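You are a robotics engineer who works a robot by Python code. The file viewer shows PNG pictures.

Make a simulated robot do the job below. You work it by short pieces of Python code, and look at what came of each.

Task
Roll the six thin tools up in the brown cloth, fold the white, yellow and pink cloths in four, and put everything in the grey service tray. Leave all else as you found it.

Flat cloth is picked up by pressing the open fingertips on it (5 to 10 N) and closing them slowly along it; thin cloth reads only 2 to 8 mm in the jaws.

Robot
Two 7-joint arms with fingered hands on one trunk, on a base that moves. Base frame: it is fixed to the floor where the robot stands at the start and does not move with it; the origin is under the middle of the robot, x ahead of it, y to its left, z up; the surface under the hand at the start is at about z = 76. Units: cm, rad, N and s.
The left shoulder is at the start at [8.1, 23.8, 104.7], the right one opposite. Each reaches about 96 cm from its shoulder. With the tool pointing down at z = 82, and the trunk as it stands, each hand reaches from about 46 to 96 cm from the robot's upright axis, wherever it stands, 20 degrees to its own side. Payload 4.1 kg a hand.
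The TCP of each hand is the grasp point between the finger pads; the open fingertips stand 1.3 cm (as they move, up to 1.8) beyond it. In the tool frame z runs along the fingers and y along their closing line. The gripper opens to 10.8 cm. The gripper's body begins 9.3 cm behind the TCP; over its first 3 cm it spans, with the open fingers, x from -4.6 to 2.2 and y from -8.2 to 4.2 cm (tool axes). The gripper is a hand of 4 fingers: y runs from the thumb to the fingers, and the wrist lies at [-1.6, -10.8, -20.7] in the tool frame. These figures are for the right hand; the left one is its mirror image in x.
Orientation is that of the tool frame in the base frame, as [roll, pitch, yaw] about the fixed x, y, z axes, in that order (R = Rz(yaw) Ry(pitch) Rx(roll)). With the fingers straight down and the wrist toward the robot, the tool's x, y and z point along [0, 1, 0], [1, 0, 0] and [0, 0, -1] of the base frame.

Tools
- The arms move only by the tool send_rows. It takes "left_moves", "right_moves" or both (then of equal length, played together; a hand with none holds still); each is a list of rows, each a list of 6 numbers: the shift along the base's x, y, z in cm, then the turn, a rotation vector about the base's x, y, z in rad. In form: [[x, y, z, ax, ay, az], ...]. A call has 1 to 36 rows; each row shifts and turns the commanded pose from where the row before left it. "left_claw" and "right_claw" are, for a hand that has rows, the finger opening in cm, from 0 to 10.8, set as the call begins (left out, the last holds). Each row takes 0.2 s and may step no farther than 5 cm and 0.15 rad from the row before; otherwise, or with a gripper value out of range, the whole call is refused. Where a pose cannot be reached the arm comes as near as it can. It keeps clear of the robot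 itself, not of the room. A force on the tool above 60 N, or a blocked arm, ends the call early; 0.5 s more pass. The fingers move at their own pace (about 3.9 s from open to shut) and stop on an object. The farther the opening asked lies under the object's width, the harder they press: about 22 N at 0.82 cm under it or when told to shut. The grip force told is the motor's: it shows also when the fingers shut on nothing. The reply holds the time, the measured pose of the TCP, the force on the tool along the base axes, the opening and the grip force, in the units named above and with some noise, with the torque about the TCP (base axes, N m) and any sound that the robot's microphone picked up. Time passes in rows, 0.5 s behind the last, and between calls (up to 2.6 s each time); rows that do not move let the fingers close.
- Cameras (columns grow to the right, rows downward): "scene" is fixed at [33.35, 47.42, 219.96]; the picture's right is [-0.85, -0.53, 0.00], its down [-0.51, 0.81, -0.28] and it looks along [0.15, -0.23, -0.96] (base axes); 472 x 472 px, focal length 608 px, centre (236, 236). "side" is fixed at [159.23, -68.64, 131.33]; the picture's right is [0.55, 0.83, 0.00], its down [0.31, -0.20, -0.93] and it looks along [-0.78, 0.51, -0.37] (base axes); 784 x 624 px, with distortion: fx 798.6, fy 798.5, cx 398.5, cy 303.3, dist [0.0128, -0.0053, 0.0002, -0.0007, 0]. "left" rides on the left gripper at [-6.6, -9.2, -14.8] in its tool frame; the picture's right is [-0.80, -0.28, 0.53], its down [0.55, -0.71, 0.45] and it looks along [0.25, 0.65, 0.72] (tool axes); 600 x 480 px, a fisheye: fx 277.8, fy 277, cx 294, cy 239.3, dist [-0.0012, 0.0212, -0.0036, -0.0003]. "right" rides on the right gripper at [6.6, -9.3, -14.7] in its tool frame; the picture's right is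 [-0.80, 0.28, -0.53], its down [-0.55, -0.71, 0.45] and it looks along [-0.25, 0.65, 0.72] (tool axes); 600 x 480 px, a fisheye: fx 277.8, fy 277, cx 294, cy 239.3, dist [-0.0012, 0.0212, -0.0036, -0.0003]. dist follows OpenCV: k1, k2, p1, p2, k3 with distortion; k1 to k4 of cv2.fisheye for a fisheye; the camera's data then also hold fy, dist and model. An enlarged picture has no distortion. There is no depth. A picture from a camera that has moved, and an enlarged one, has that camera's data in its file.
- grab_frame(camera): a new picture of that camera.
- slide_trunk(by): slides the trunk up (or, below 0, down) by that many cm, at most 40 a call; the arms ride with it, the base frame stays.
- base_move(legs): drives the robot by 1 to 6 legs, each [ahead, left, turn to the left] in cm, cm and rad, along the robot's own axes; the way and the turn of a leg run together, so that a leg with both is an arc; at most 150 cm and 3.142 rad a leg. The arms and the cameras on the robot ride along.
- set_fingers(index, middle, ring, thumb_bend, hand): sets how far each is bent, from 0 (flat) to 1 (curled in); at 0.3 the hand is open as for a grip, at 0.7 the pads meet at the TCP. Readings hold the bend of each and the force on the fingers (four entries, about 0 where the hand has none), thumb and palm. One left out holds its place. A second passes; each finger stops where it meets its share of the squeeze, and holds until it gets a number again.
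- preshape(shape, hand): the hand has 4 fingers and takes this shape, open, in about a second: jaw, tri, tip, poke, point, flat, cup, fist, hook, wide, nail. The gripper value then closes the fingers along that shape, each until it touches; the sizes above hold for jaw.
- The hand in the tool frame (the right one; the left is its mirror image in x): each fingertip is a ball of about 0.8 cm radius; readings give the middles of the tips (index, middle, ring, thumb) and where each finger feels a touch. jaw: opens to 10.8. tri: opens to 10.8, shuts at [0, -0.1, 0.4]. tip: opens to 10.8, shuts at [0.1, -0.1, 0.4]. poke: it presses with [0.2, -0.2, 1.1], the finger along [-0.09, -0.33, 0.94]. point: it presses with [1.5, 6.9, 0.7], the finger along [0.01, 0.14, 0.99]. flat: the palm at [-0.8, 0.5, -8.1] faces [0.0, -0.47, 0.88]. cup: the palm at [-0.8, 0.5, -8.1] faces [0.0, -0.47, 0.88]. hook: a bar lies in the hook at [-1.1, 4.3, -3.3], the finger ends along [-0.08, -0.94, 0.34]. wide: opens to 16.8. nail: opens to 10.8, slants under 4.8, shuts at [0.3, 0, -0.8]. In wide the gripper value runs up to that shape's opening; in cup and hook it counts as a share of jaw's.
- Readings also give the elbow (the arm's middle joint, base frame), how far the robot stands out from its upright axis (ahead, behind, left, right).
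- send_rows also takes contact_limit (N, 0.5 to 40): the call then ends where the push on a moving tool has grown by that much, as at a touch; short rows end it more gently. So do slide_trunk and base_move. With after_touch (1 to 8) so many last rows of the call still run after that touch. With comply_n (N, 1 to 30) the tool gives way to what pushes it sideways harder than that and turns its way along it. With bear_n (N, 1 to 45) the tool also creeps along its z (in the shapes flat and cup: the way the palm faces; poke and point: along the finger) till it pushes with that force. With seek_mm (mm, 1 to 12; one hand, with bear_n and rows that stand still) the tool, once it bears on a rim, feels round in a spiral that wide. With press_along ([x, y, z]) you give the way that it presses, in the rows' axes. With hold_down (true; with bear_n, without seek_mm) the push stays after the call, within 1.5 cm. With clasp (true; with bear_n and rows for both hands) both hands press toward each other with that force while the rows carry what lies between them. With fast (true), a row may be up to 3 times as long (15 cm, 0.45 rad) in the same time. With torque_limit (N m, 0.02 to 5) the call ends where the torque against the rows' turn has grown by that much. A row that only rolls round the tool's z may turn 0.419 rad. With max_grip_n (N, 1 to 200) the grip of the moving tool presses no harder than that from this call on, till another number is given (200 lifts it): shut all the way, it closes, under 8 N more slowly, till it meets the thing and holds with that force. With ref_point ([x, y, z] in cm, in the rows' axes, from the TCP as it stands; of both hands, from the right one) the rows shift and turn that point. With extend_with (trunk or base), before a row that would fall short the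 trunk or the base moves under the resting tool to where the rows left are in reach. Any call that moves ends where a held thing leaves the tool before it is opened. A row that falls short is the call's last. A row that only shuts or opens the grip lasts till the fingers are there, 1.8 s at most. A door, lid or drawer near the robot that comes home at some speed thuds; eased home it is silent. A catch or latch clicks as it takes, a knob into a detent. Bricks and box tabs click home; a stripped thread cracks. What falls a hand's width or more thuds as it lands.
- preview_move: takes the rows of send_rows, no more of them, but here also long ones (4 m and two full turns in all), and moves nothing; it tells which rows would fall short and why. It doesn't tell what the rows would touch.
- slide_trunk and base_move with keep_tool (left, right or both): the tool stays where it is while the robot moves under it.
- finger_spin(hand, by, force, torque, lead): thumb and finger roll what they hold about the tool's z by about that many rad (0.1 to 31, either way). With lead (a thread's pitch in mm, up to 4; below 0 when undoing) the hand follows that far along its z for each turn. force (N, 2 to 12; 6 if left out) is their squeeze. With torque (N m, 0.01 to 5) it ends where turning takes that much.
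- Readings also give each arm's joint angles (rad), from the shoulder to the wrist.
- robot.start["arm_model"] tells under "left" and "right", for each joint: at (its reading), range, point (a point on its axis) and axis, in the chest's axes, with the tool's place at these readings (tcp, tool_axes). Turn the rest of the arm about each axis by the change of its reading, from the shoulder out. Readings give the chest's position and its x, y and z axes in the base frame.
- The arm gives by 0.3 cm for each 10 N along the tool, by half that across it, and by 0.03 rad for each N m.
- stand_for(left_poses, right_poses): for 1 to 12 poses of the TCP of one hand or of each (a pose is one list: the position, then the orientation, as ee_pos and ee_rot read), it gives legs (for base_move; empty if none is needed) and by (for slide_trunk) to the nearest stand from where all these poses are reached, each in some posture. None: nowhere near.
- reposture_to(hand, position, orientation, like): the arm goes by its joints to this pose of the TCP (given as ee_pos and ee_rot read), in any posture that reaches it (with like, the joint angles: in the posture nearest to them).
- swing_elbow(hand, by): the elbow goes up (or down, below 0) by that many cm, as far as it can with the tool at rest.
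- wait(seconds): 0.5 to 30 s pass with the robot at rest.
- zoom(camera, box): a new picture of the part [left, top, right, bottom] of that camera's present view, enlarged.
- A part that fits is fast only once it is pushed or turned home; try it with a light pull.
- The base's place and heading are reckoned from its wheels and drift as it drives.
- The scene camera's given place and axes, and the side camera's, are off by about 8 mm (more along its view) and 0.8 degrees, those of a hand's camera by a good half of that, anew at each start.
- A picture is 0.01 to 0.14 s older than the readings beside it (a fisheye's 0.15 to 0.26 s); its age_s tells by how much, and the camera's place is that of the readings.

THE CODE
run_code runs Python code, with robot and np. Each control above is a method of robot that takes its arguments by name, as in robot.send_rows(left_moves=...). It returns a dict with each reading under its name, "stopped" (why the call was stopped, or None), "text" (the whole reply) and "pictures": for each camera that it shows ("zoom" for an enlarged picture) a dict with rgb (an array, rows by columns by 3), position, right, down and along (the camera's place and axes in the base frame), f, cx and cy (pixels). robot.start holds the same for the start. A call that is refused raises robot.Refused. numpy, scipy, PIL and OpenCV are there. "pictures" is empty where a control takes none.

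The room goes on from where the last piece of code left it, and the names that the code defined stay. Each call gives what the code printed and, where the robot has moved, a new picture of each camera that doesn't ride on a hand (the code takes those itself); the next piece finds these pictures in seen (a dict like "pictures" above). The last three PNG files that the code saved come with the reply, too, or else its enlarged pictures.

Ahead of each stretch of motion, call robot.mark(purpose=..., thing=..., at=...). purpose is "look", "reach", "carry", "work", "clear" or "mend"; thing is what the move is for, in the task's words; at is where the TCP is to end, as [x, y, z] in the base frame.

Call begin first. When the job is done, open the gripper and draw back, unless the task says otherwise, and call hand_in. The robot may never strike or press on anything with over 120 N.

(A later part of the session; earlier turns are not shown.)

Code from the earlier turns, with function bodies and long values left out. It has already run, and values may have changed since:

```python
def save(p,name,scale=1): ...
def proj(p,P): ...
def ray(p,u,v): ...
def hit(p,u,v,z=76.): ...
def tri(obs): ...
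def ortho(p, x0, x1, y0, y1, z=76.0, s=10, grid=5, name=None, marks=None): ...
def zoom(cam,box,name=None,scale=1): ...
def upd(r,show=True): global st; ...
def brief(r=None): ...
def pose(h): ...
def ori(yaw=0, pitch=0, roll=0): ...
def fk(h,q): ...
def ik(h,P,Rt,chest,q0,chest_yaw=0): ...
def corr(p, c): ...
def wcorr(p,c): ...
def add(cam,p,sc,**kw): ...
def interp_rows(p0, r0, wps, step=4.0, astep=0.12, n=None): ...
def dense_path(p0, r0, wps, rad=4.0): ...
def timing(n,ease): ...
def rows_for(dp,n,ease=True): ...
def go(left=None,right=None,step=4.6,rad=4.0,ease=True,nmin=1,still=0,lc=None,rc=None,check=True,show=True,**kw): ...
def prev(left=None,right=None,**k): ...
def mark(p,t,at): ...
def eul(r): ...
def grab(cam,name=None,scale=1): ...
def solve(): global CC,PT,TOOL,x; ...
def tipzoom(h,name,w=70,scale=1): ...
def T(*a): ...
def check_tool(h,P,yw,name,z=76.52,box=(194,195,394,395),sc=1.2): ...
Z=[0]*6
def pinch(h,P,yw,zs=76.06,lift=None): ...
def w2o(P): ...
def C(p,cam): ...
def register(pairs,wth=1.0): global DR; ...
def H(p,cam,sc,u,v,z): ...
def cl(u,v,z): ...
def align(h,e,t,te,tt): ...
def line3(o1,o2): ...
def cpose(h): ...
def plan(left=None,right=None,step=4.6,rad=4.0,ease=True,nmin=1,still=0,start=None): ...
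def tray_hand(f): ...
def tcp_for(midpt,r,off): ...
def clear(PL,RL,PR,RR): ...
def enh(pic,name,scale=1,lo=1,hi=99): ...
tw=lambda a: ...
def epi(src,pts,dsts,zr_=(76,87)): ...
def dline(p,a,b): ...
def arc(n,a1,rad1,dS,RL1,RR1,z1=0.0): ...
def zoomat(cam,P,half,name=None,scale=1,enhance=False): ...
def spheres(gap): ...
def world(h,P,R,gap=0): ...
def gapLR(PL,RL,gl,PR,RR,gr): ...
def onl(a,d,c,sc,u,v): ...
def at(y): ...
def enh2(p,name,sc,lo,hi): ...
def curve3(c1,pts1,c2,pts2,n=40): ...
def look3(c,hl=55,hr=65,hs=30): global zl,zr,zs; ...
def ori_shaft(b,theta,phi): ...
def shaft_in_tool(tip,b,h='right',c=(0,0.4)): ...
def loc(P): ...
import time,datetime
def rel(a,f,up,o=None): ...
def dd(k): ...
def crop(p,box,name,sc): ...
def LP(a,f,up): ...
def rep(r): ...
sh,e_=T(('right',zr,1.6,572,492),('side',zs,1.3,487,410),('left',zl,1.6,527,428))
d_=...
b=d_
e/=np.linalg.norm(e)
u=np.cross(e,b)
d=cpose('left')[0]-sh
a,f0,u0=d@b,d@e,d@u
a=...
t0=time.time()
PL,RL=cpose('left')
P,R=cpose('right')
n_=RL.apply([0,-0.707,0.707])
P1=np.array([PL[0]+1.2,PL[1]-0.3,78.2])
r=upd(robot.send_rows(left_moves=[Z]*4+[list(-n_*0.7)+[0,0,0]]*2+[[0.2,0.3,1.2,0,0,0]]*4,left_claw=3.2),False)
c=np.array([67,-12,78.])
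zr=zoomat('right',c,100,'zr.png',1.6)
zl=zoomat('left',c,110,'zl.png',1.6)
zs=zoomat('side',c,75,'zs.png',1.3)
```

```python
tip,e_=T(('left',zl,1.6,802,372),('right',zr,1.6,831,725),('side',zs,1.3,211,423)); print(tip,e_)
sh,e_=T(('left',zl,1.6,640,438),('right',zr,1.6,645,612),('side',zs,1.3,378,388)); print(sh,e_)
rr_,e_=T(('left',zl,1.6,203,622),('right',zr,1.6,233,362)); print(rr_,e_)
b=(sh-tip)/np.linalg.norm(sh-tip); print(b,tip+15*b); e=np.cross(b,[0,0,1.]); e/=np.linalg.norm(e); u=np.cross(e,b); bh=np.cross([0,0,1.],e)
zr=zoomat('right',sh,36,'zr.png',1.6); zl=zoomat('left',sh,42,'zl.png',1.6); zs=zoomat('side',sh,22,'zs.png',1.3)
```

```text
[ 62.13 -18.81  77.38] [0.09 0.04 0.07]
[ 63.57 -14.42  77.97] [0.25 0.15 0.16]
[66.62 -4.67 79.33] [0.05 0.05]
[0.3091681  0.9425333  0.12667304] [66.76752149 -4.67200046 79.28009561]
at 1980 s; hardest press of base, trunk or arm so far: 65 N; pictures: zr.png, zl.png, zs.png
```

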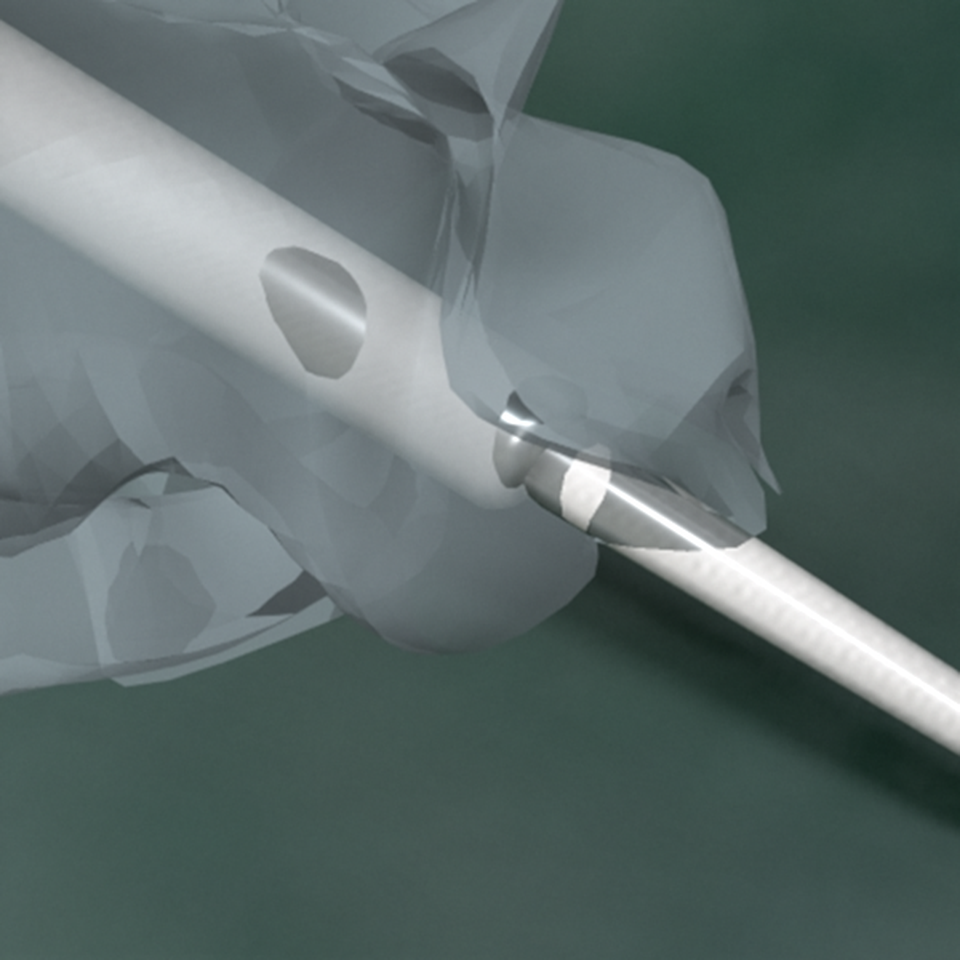

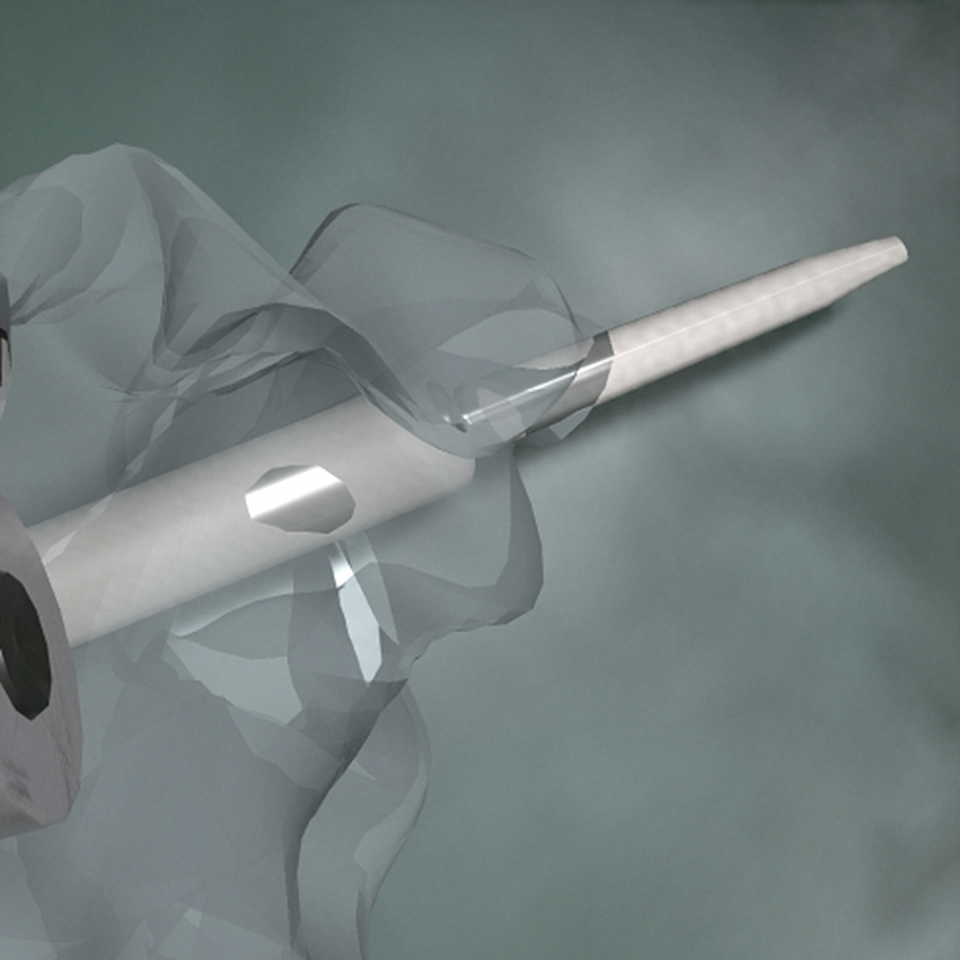

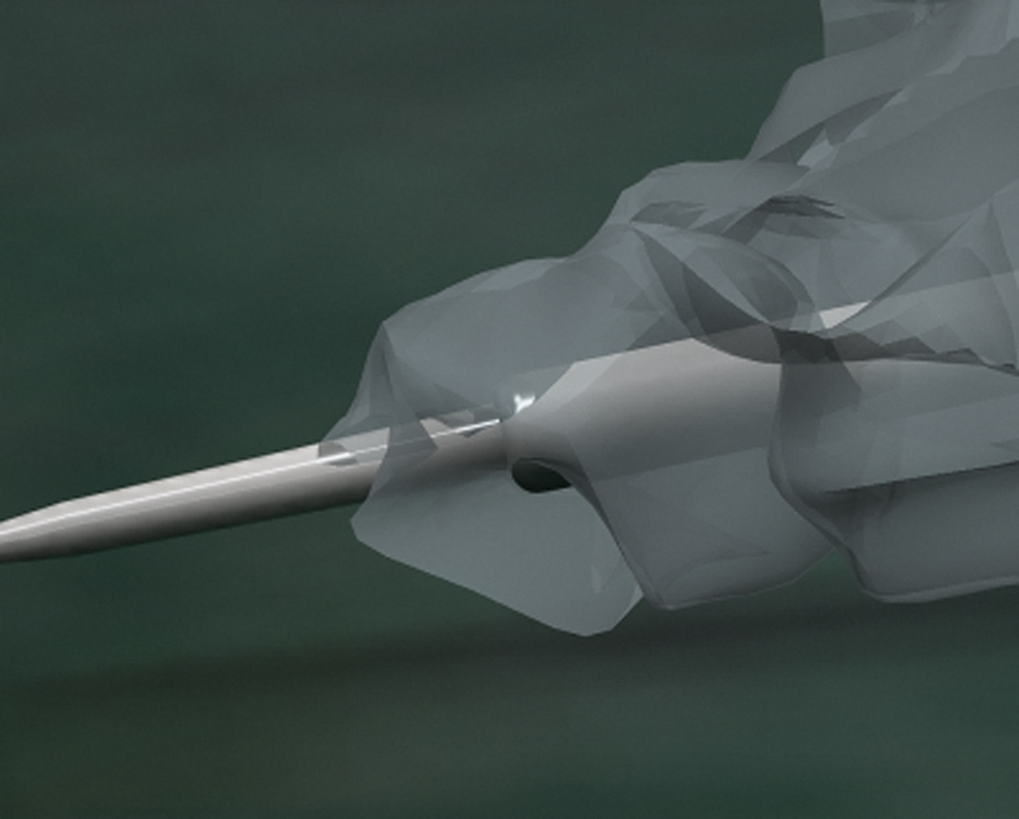

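```python
for nm,obs in dict(peak=[('right',zr,1.6,748,362),('side',zs,1.3,385,325)],peakL=[('left',zl,1.6,545,270),('side',zs,1.3,385,325)],front=[('right',zr,1.6,778,492),('side',zs,1.3,353,522)],apex=[('right',zr,1.6,765,530),('side',zs,1.3,320,445),('left',zl,1.6,610,335)],farc=[('right',zr,1.6,708,178),('side',zs,1.3,590,633)],farc2=[('left',zl,1.6,358,205),('side',zs,1.3,590,633)],top=[('right',zr,1.6,450,385),('side',zs,1.3,635,230),('left',zl,1.6,440,450)]).items():
    X,e_=T(*obs); d=X-sh; print(nm,X,e_,'rel',np.round([d@b,d@e,d@u],2))
yw=np.degrees(np.arctan2(-b[0],b[1])); print(yw)
PLg=tip+13.7*b; PLg[2]=76.5
for rl in(0,8):
  for yr,pt,rr in((yw,12,20),(yw,12,30),(yw+15,12,20),(yw+30,12,15),(yw+30,12,25)):
    M=sh-0.6*b+0.7*e; M[2]=77.6; print(rl,round(yr),pt,rr,gapLR(PLg,ori(yw-4,0,rl),2.6,M,ori(yr,pt,rr),3.2))
ortho(C(seen['scene'],'scene'),52,88,-32,36,80.6,14,5,'o.png')
```

```text
peak [ 63.97 -15.83  79.31] [0.06 0.06] rel [-1.04  0.82  1.48]
peakL [ 63.99 -15.78  79.34] [0.01 0.01] rel [-0.98  0.82  1.51]
front [ 63.81 -16.02  77.56] [0.01 0.01] rel [-1.49  0.73 -0.22]
apex [ 63.32 -16.12  78.07] [0.03 0.08 0.05] rel [-1.67  0.29  0.31]
farc [ 66.12 -14.86  77.38] [0.26 0.26] rel [ 0.3   2.56 -0.63]
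farc2 [ 65.71 -15.23  77.21] [0.29 0.29] rel [-0.2   2.29 -0.74]
top [ 63.57 -13.86  79.37] [0.37 0.57 0.24] rel [ 0.71 -0.17  1.32]
-18.160433157181586
0 -18 12 20 (2.7, 15, 15)
0 -18 12 30 (4.1, 15, 15)
0 -3 12 20 (3.3, 15, 15)
0 12 12 15 (3.1, 15, 15)
0 12 12 25 (4.7, 2, 2)
8 -18 12 20 (3.0, 14, 15)
8 -18 12 30 (3.7, 15, 15)
8 -3 12 20 (3.2, 15, 15)
8 12 12 15 (2.9, 15, 15)
8 12 12 25 (4.2, 2, 2)
at 1980 s; hardest press of base, trunk or arm so far: 65 N; pictures: o.png
```

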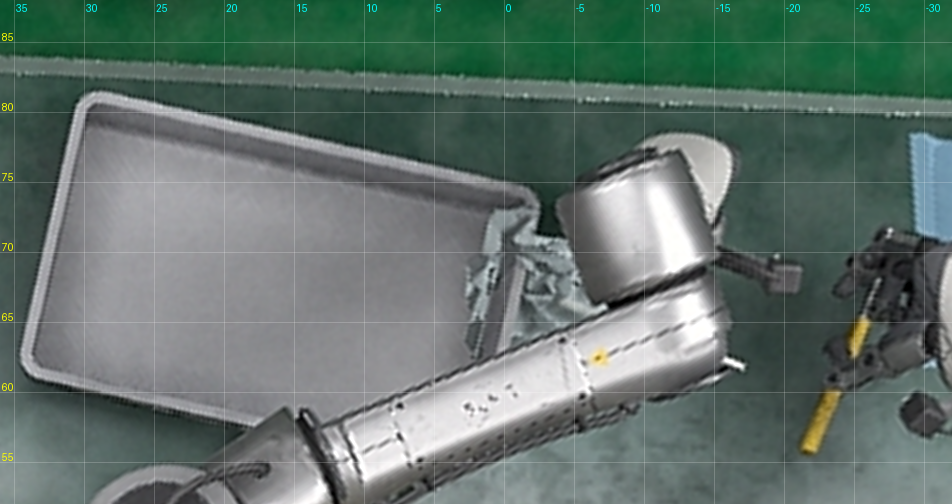

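```python
t0=time.time()
RLg=ori(yw-2,0,4); PLg=tip+13.65*b; PLg[2]=76.75; PLg=PLg-RLg.apply([-0.2,0,0])
RRg=ori(yw+8,12,22); M=sh-0.6*b+0.7*e; M[2]=82.5
PL,RL=cpose('left'); mark('mend','handle of the silver thin tool, through the sleeve',PLg)
r=go(left=[(PLg+[0,-0.8,7],RLg),(PLg+[0,0,4],RLg),(PLg,RLg)],right=[(M+[0,-1.5,0],RRg)],step=2.4,rad=1.5,lc=2.4,rc=3.0,show=False); print(r['t'],r['left_ee_pos'],r['left_wrist_force'],r['left_finger forces'])
r=upd(robot.send_rows(left_moves=[Z]*6,left_claw=0,max_grip_n=40,bear_n=5),False); print(r['t'],r['left_ee_pos'],r['left_finger_gap'],r['left_wrist_force'],r['left_finger forces'],r['left_fingertips'])
zr=zoomat('right',sh+[0,0,-0.3],48,'zr.png',1.6); zl=zoomat('left',sh+3*b+[0,0,-1],100,'zl.png',1.6); zs=zoomat('side',sh+3*b+[0,0,-0.5],52,'zs.png',1.3); print(time.time()-t0)
```

```text
1983.1 [66.55, -5.89, 77.65] [2.5, -3.5, 19.8] [0.0, 0.0, 0.0, 0.0, 0.1, 0.0]
1986.4 [66.49, -5.84, 78.24] 0.13 [2.4, -1.6, 5.3] [0.0, 0.0, 0.0, 0.0, 0.0, 0.1] [[-0.2, 1.23, -0.78], [0.83, -0.22, -6.36], [2.68, -0.42, -7.09], [-0.32, -0.3, -0.91]]
109.1858766078949
at 1988 s; hardest press of base, trunk or arm so far: 65 N; pictures: scene, side, zr.png, zl.png, zs.png
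```

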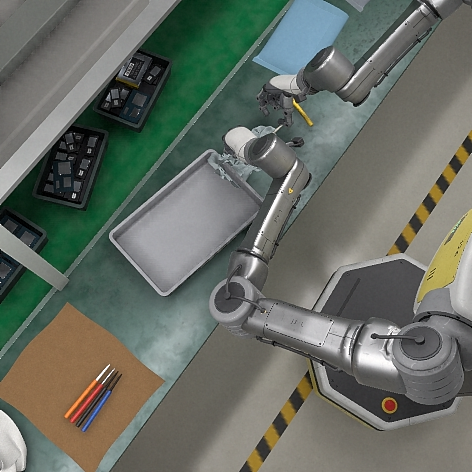

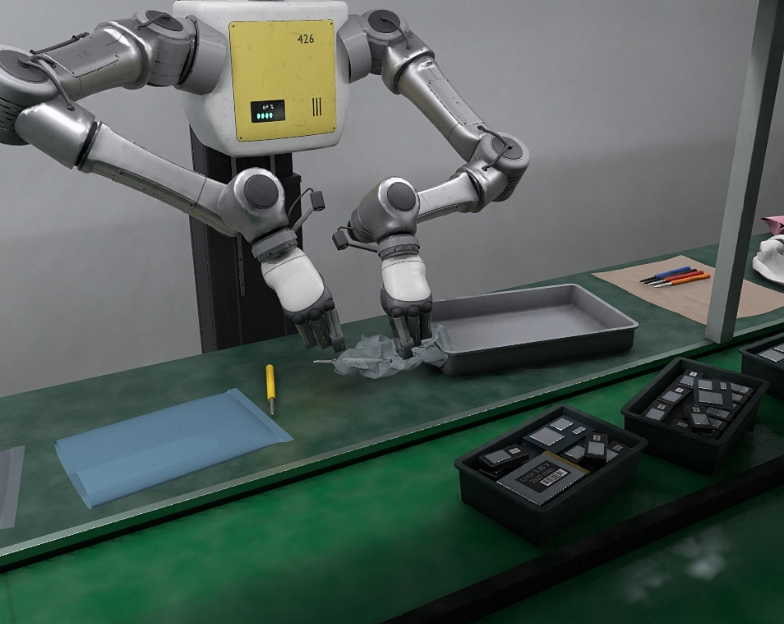

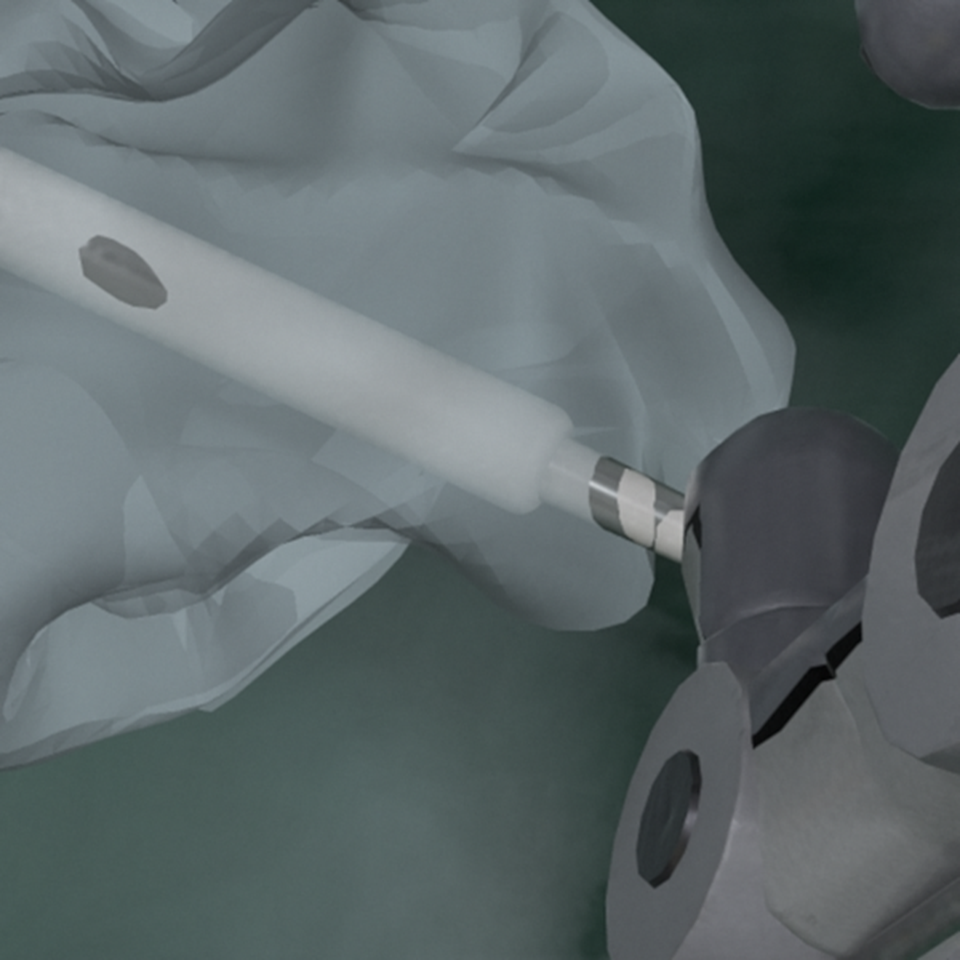

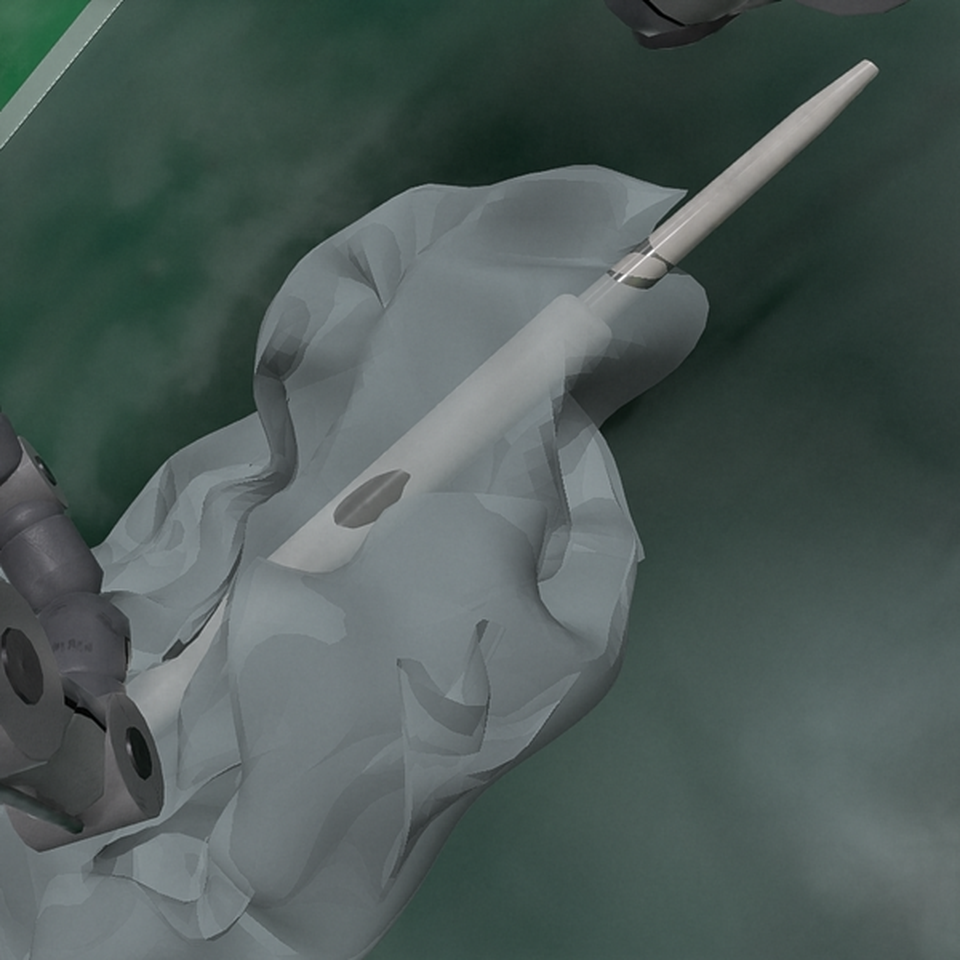

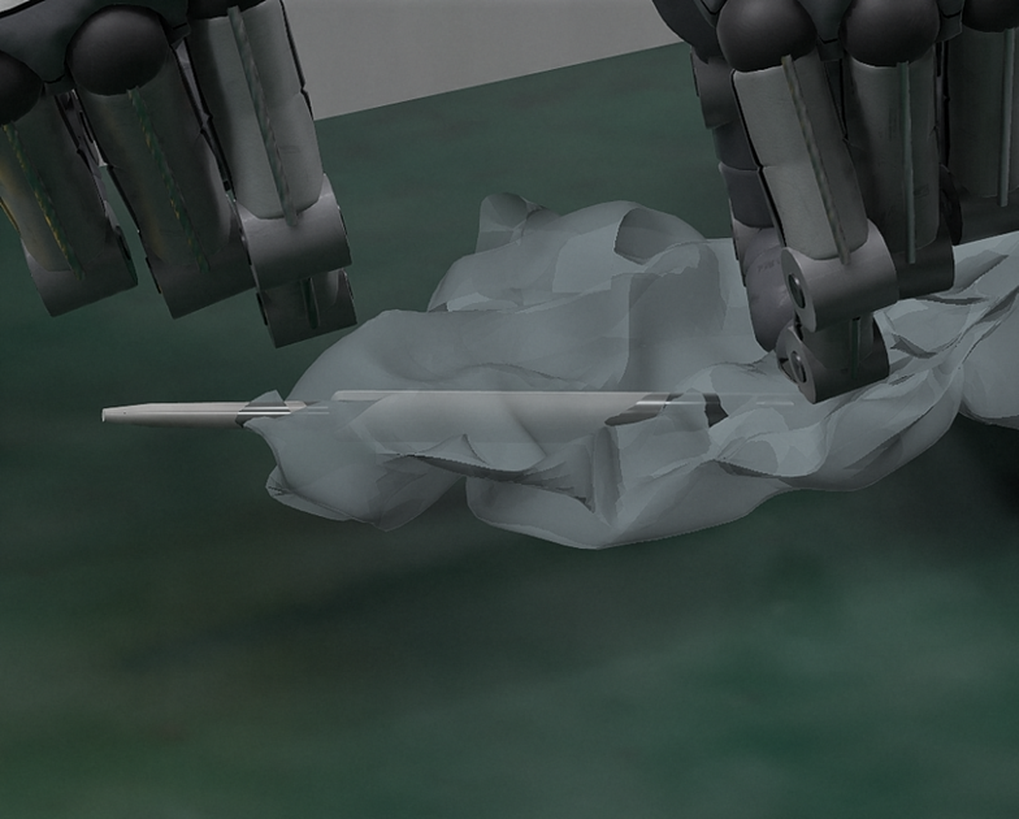

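```python
tip,e_=T(('left',zl,1.6,870,68),('side',zs,1.3,103,414)); print(tip,e_)
sh,e_=T(('left',zl,1.6,592,310),('right',zr,1.6,555,463),('side',zs,1.3,338,412)); print(sh,e_)
b=(sh-tip)/np.linalg.norm(sh-tip); print(b,tip+15*b); e=np.cross(b,[0,0,1.]); e/=np.linalg.norm(e); u=np.cross(e,b); bh=np.cross([0,0,1.],e)
for nm,obs in dict(apex=[('left',zl,1.6,686,191),('side',zs,1.3,245,424)],front=[('right',zr,1.6,795,348),('side',zs,1.3,267,485)],frontL=[('left',zl,1.6,598,166),('side',zs,1.3,267,485)],farc=[('right',zr,1.6,693,115),('side',zs,1.3,388,529)],dimple=[('left',zl,1.6,385,305),('right',zr,1.6,455,150)],V1=[('left',zl,1.6,675,270),('right',zr,1.6,653,550)],ridge=[('left',zl,1.6,420,190),('right',zr,1.6,690,110)]).items():
    X,e_=T(*obs); d=X-sh; print(nm,X,e_,'rel',np.round([d@b,d@e,d@u],2))
d=pose('left')[0]-sh; print('pinch',np.round([d@b,d@e,d@u],2), cpose('left')[0])
```

```text
[ 62.15 -19.19  78.78] [0. 0.]
[ 63.36 -14.87  78.2 ] [0.08 0.01 0.07]
[ 0.26748645  0.95499293 -0.12821664] [66.16229668 -4.86510607 76.85675035]
apex [ 63.29 -16.87  78.45] [0.1 0.1] rel [-1.96  0.47 -0.  ]
front [ 64.84 -16.96  77.85] [0.16 0.16] rel [-1.56  1.99 -0.55]
frontL [ 64.96 -17.17  77.93] [0.03 0.03] rel [-1.73  2.16 -0.5 ]
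farc [ 67.04 -15.6   77.52] [0.16 0.16] rel [ 0.37  3.74 -0.64]
dimple [ 65.83 -13.4   78.81] [0.02 0.02] rel [1.99 1.98 0.87]
V1 [ 62.74 -15.89  78.26] [0.05 0.05] rel [-1.15 -0.32 -0.09]
ridge [ 66.7  -15.38  78.81] [0.05 0.05] rel [0.33 3.35 0.66]
pinch [9.46 0.58 1.26] [66.49  -5.84  77.975]
at 1988 s; hardest press of base, trunk or arm so far: 65 N; pictures: none, as the robot has not moved
```

```python
t0=time.time()
PL,RL=cpose('left'); yw=np.degrees(np.arctan2(-b[0],b[1])); RRp=ori(yw,0,14)
r=go(left=[(PL+[-0.4,-0.3,4.6],RL)],right=[(np.array([62.2,-19.3,80.6]),RRp)],step=1.4,rc=2.2,show=False,check=False,still=1); print(r['t'],r['left_wrist_force'])
c=sh-1.5*b+[0,0,-1]
zr=zoomat('right',c,55,'zr.png',1.6); zl=zoomat('left',c,50,'zl.png',1.6); zs=zoomat('side',sh+3*b+[0,0,0.5],58,'zs.png',1.3); print(time.time()-t0)
```

```text
1992.8 [0.6, 0.7, -2.2]
109.93581891059875
at 1994 s; hardest press of base, trunk or arm so far: 65 N; pictures: scene, side, zr.png, zl.png, zs.png
```

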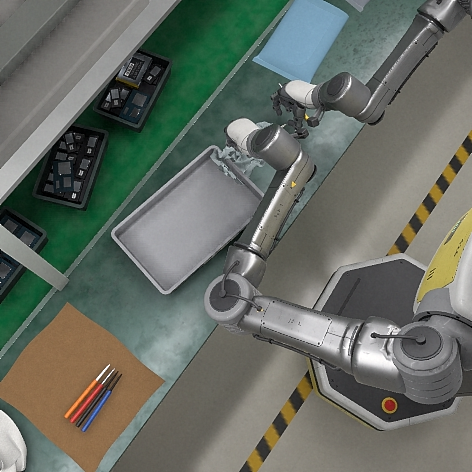

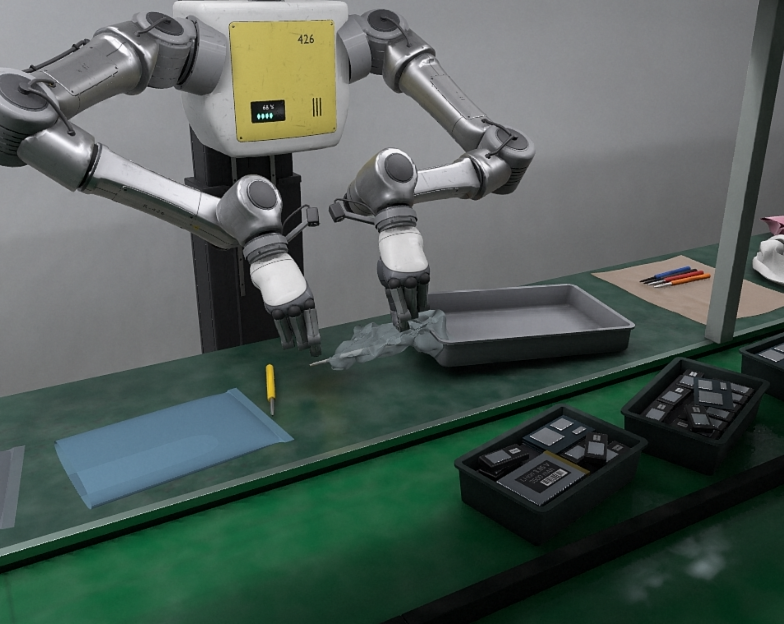

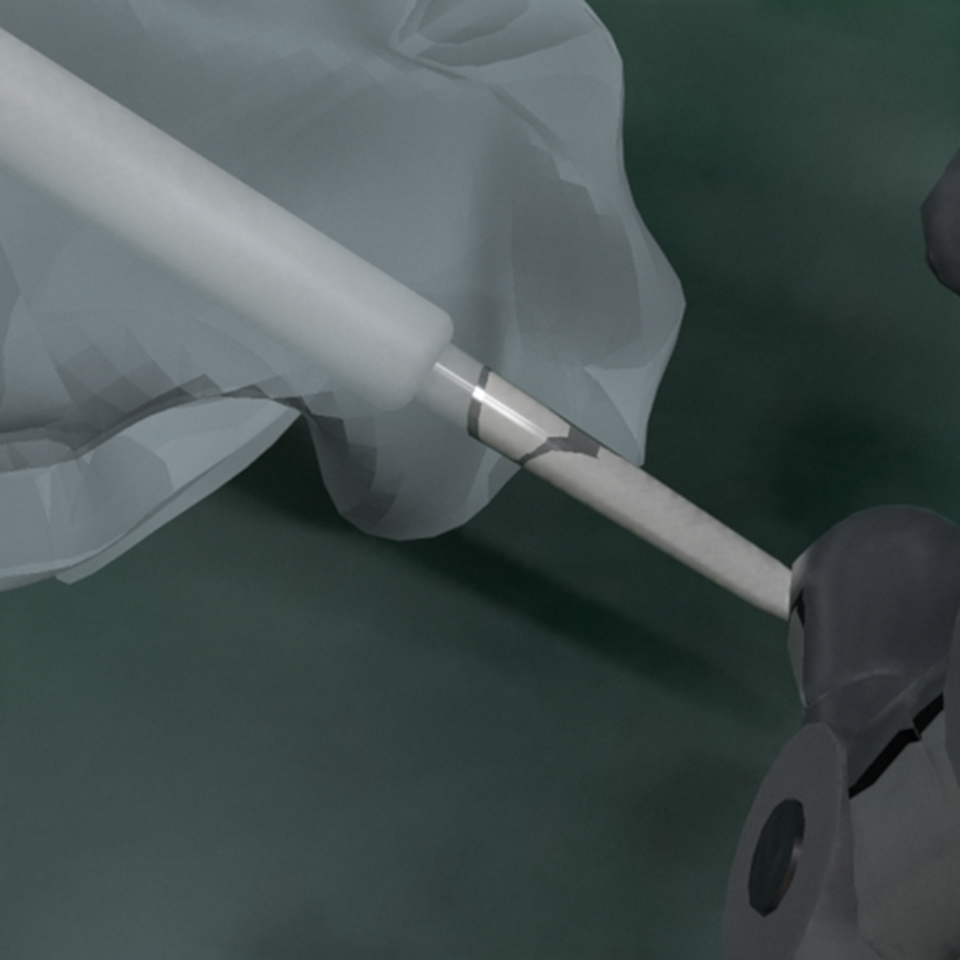

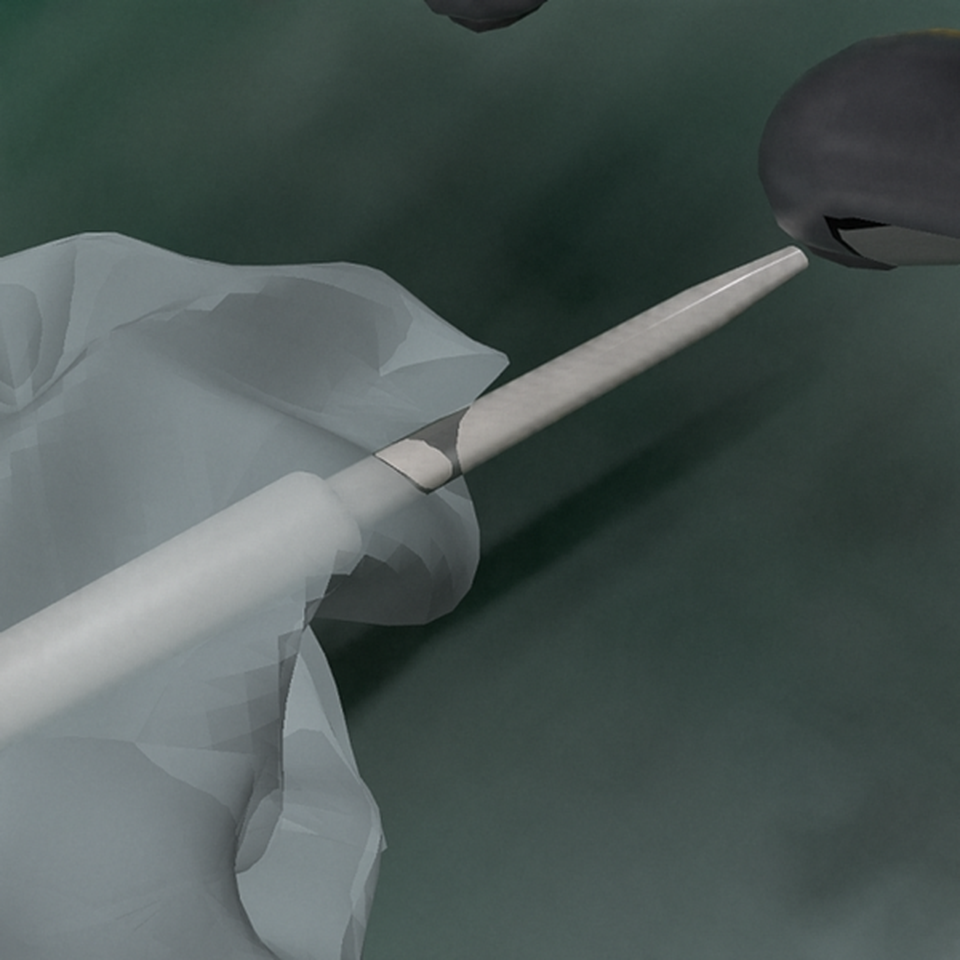

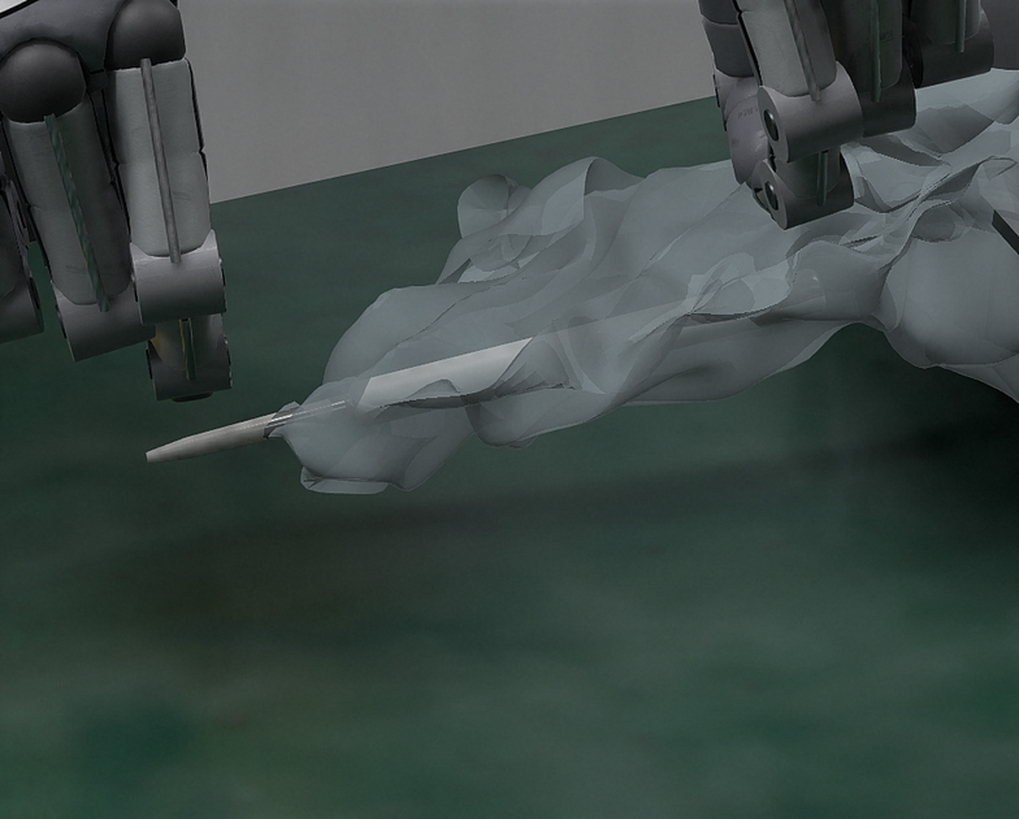

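```python
import datetime
print(pose('left')[0], pose('right')[0])
Pt=np.array([62.8,-17,78.3])
zl=zoomat('left',Pt,70,'zl.png',1.6,True)
zr=zoomat('right',Pt,70,'zr.png',1.6,True)
zs=zoomat('side',np.array([63.5,-13,78.5]),80,'zs.png',1.3,True)
```

```text
[66.01 -6.16 82.65] [ 62.18 -19.3   80.64]
at 1999 s; hardest press of base, trunk or arm so far: 65 N; pictures: zl.png, zr.png, zs.png
```

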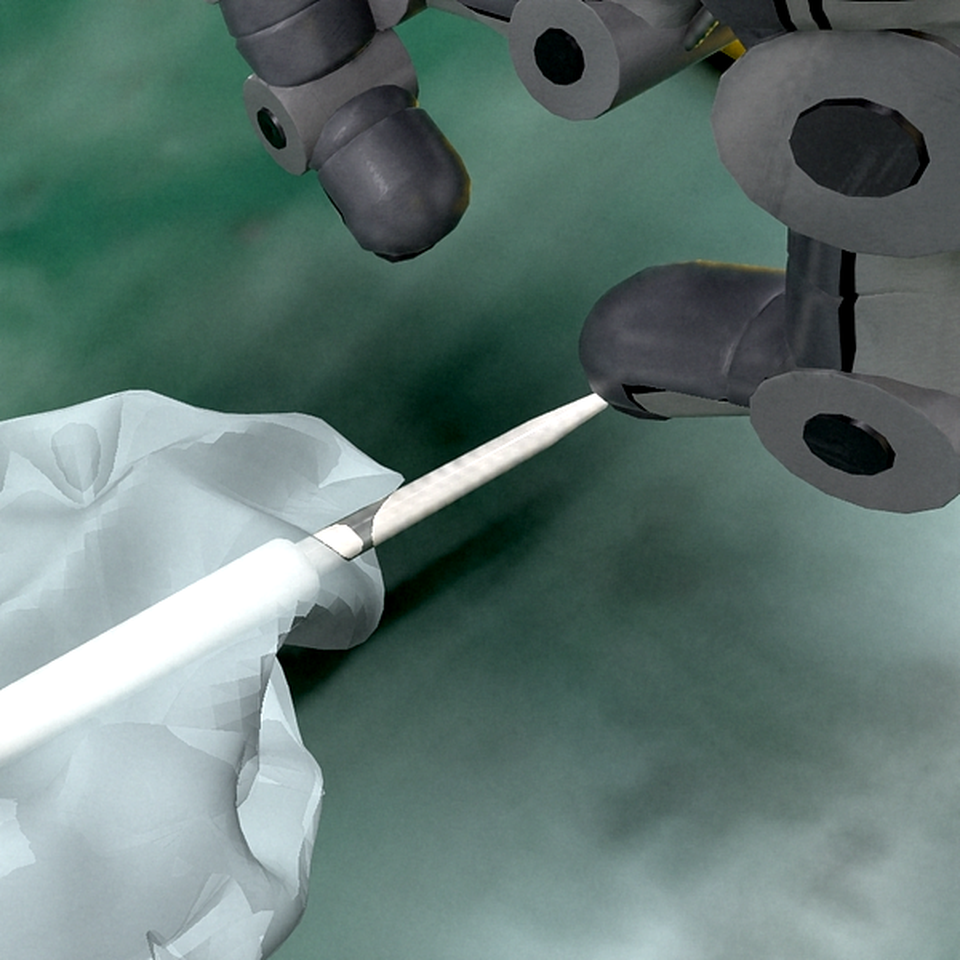

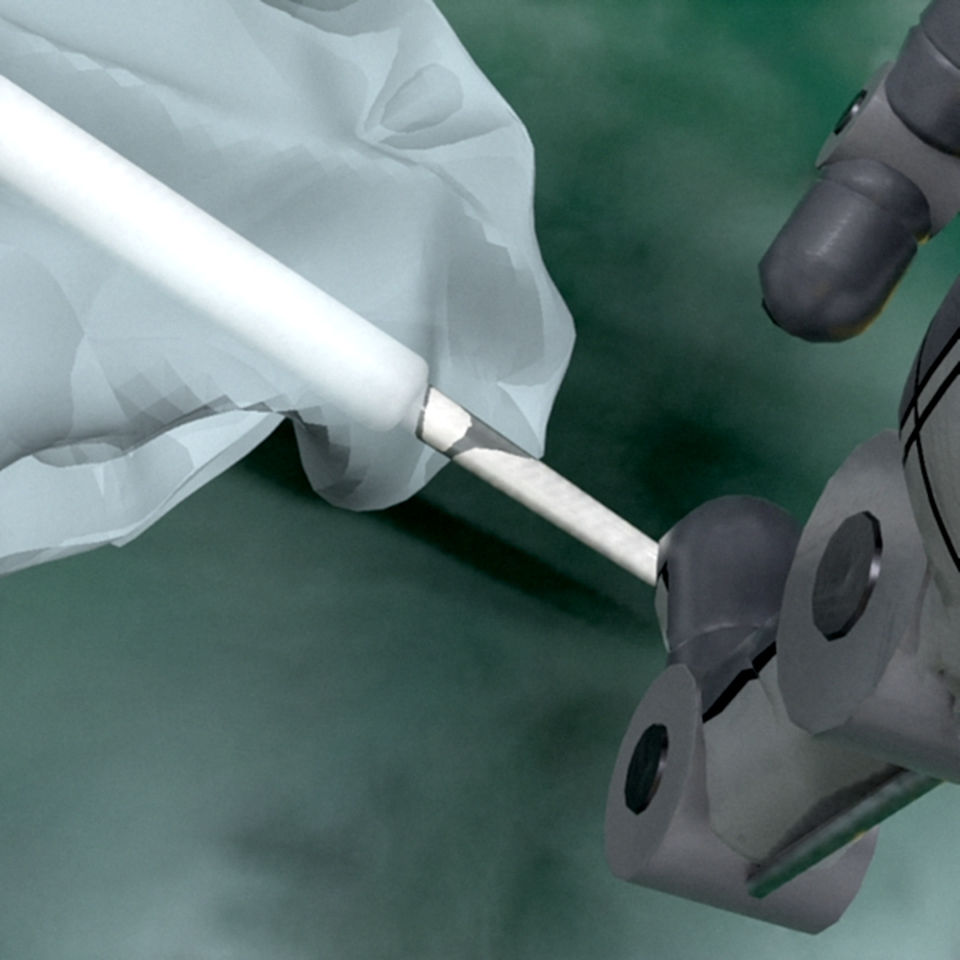

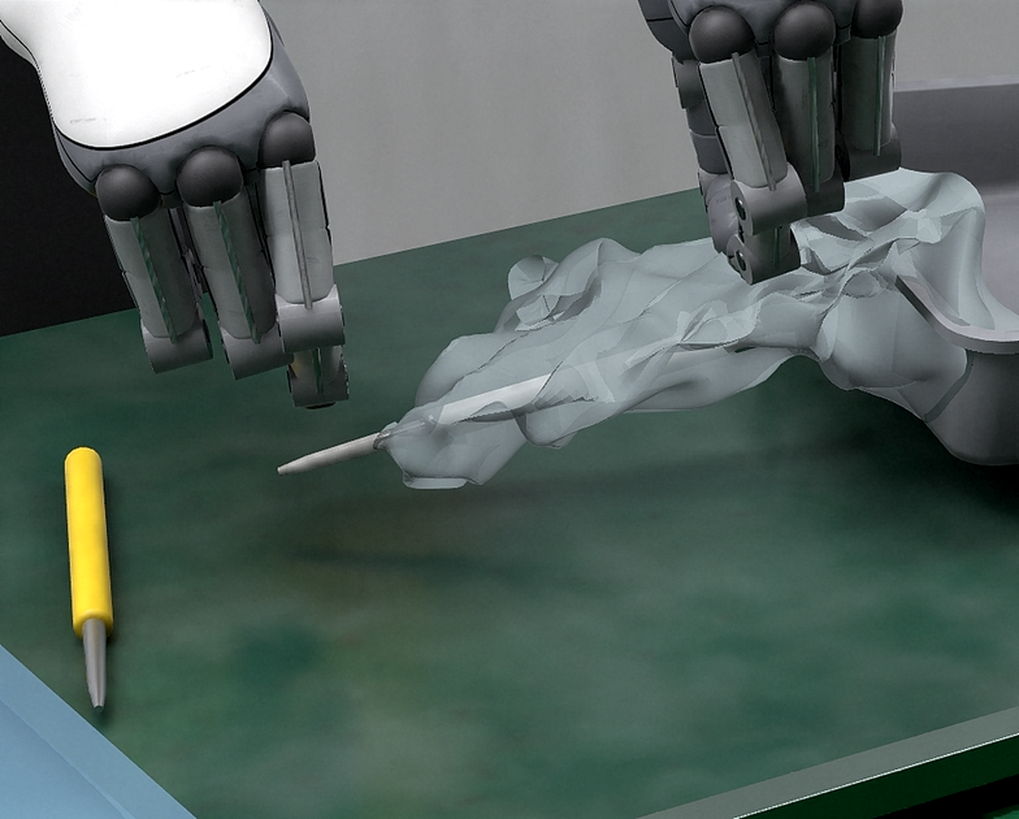

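```python
import inspect
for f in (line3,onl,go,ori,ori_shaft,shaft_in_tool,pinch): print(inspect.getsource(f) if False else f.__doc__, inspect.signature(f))
print('shoulder',T(('left',zl,1.6,305,558),('right',zr,1.6,412,403),('side',zs,1.3,428,423)))
print('tab',T(('left',zl,1.6,403,482),('right',zr,1.6,543,457),('side',zs,1.3,376,440)))
print('corner',T(('left',zl,1.6,305,417),('right',zr,1.6,575,335)))
a,d=line3(('left',zl,1.6,(0,725),(600,403)),('side',zs,1.3,(545,391),(280,469)))
print(a,d)
print('tip',onl(a,d,C(zs,'side'),1.3,278,470))
print('sh',onl(a,d,C(zl,'left'),1.6,305,558))
print('V1',onl(a,d,C(zl,'left'),1.6,352,555))
```

```text
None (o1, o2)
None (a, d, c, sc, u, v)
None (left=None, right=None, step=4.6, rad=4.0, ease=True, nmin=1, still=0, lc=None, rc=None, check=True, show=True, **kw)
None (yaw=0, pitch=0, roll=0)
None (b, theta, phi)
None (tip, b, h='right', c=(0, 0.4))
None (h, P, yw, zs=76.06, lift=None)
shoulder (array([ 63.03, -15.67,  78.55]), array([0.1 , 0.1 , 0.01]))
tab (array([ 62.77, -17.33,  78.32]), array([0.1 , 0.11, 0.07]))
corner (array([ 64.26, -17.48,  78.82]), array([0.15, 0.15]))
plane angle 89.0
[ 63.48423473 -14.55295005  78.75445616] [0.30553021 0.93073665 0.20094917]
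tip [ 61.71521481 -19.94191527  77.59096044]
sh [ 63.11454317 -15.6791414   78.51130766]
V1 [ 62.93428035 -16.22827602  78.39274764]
at 1999 s; hardest press of base, trunk or arm so far: 65 N; pictures: none, as the robot has not moved
```

```python
from PIL import Image
import cv2
def cr(p,sc,u,v,h,out=640):
    a=np.array(p['rgb']); u/=sc; v/=sc; h/=sc
    im=Image.fromarray(a).crop((int(u-h),int(v-h),int(u+h),int(v+h))).resize((out,out),Image.BICUBIC)
    x=np.array(im).astype(float); lo,hi=np.percentile(x,1),np.percentile(x,99.5)
    return np.clip((x-lo)/(hi-lo)*255,0,255).astype(np.uint8)
Image.fromarray(np.hstack([cr(zl,1.6,335,545,130),cr(zr,1.6,455,420,140),cr(zs,1.3,410,445,70)])).save('c.png')
```

```text
at 1999 s; hardest press of base, trunk or arm so far: 65 N; pictures: c.png
```

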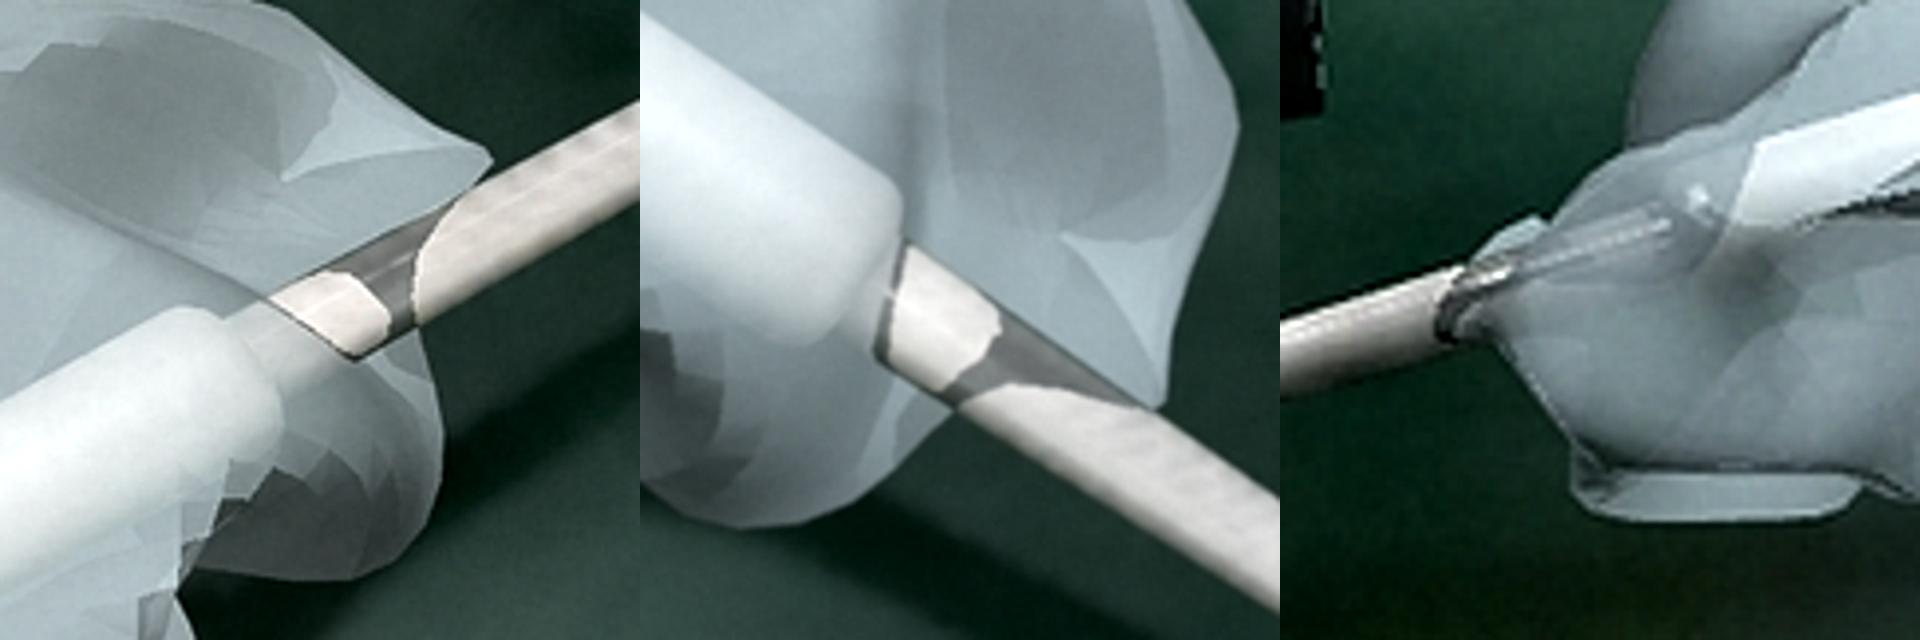

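```python
tip=np.array([61.72,-19.93,77.62]); b=np.array([0.3055,0.9307,0.2009]); b/=np.linalg.norm(b)
bh=np.array([b[0],b[1],0]); bh/=np.linalg.norm(bh); e=np.array([bh[1],-bh[0],0]); u=np.array([0,0,1.])
Rr=ori(-18.2,0,16)
Ps=tip+1.15*b
Pg=Ps-Rr.apply([0.25,0.1,-0.3])
print(Pg, Rr.apply([1,0,0]))
mark('mend','silver tool',Pg)
r=go(right=[(Pg+np.array([0,0,1.2]),Rr),(Pg,Rr)],step=1.6,show=False)
r=robot.send_rows(right_moves=[Z]*6,right_claw=0,max_grip_n=25); upd(r,True)
zl=zoomat('left',Ps+2*b,70,'zl.png',1.3,True)
zs=zoomat('side',np.array([63.5,-13,78.5]),80,'zs.png',1.3,True)
```

```text
[ 61.92711495 -18.97814314  77.49375945] [0.30023559 0.91317175 0.27563736]
t=2002.7 stopped=None
 L p=[65.99, -6.14, 82.64] r=[3.142, -0.066, 1.223] F=[1.3, 0.4, -1.5] gap=0.0 g=22.4 elb=[44.6, 30.0, 101.1]
 R p=[61.93, -18.99, 77.43] r=[3.133, -0.277, 1.257] F=[1.6, -1.7, -0.5] gap=0.0 g=3.1 elb=[37.7, -50.9, 111.4]
at 2004 s; hardest press of base, trunk or arm so far: 65 N; pictures: scene, side, zl.png, zs.png
```

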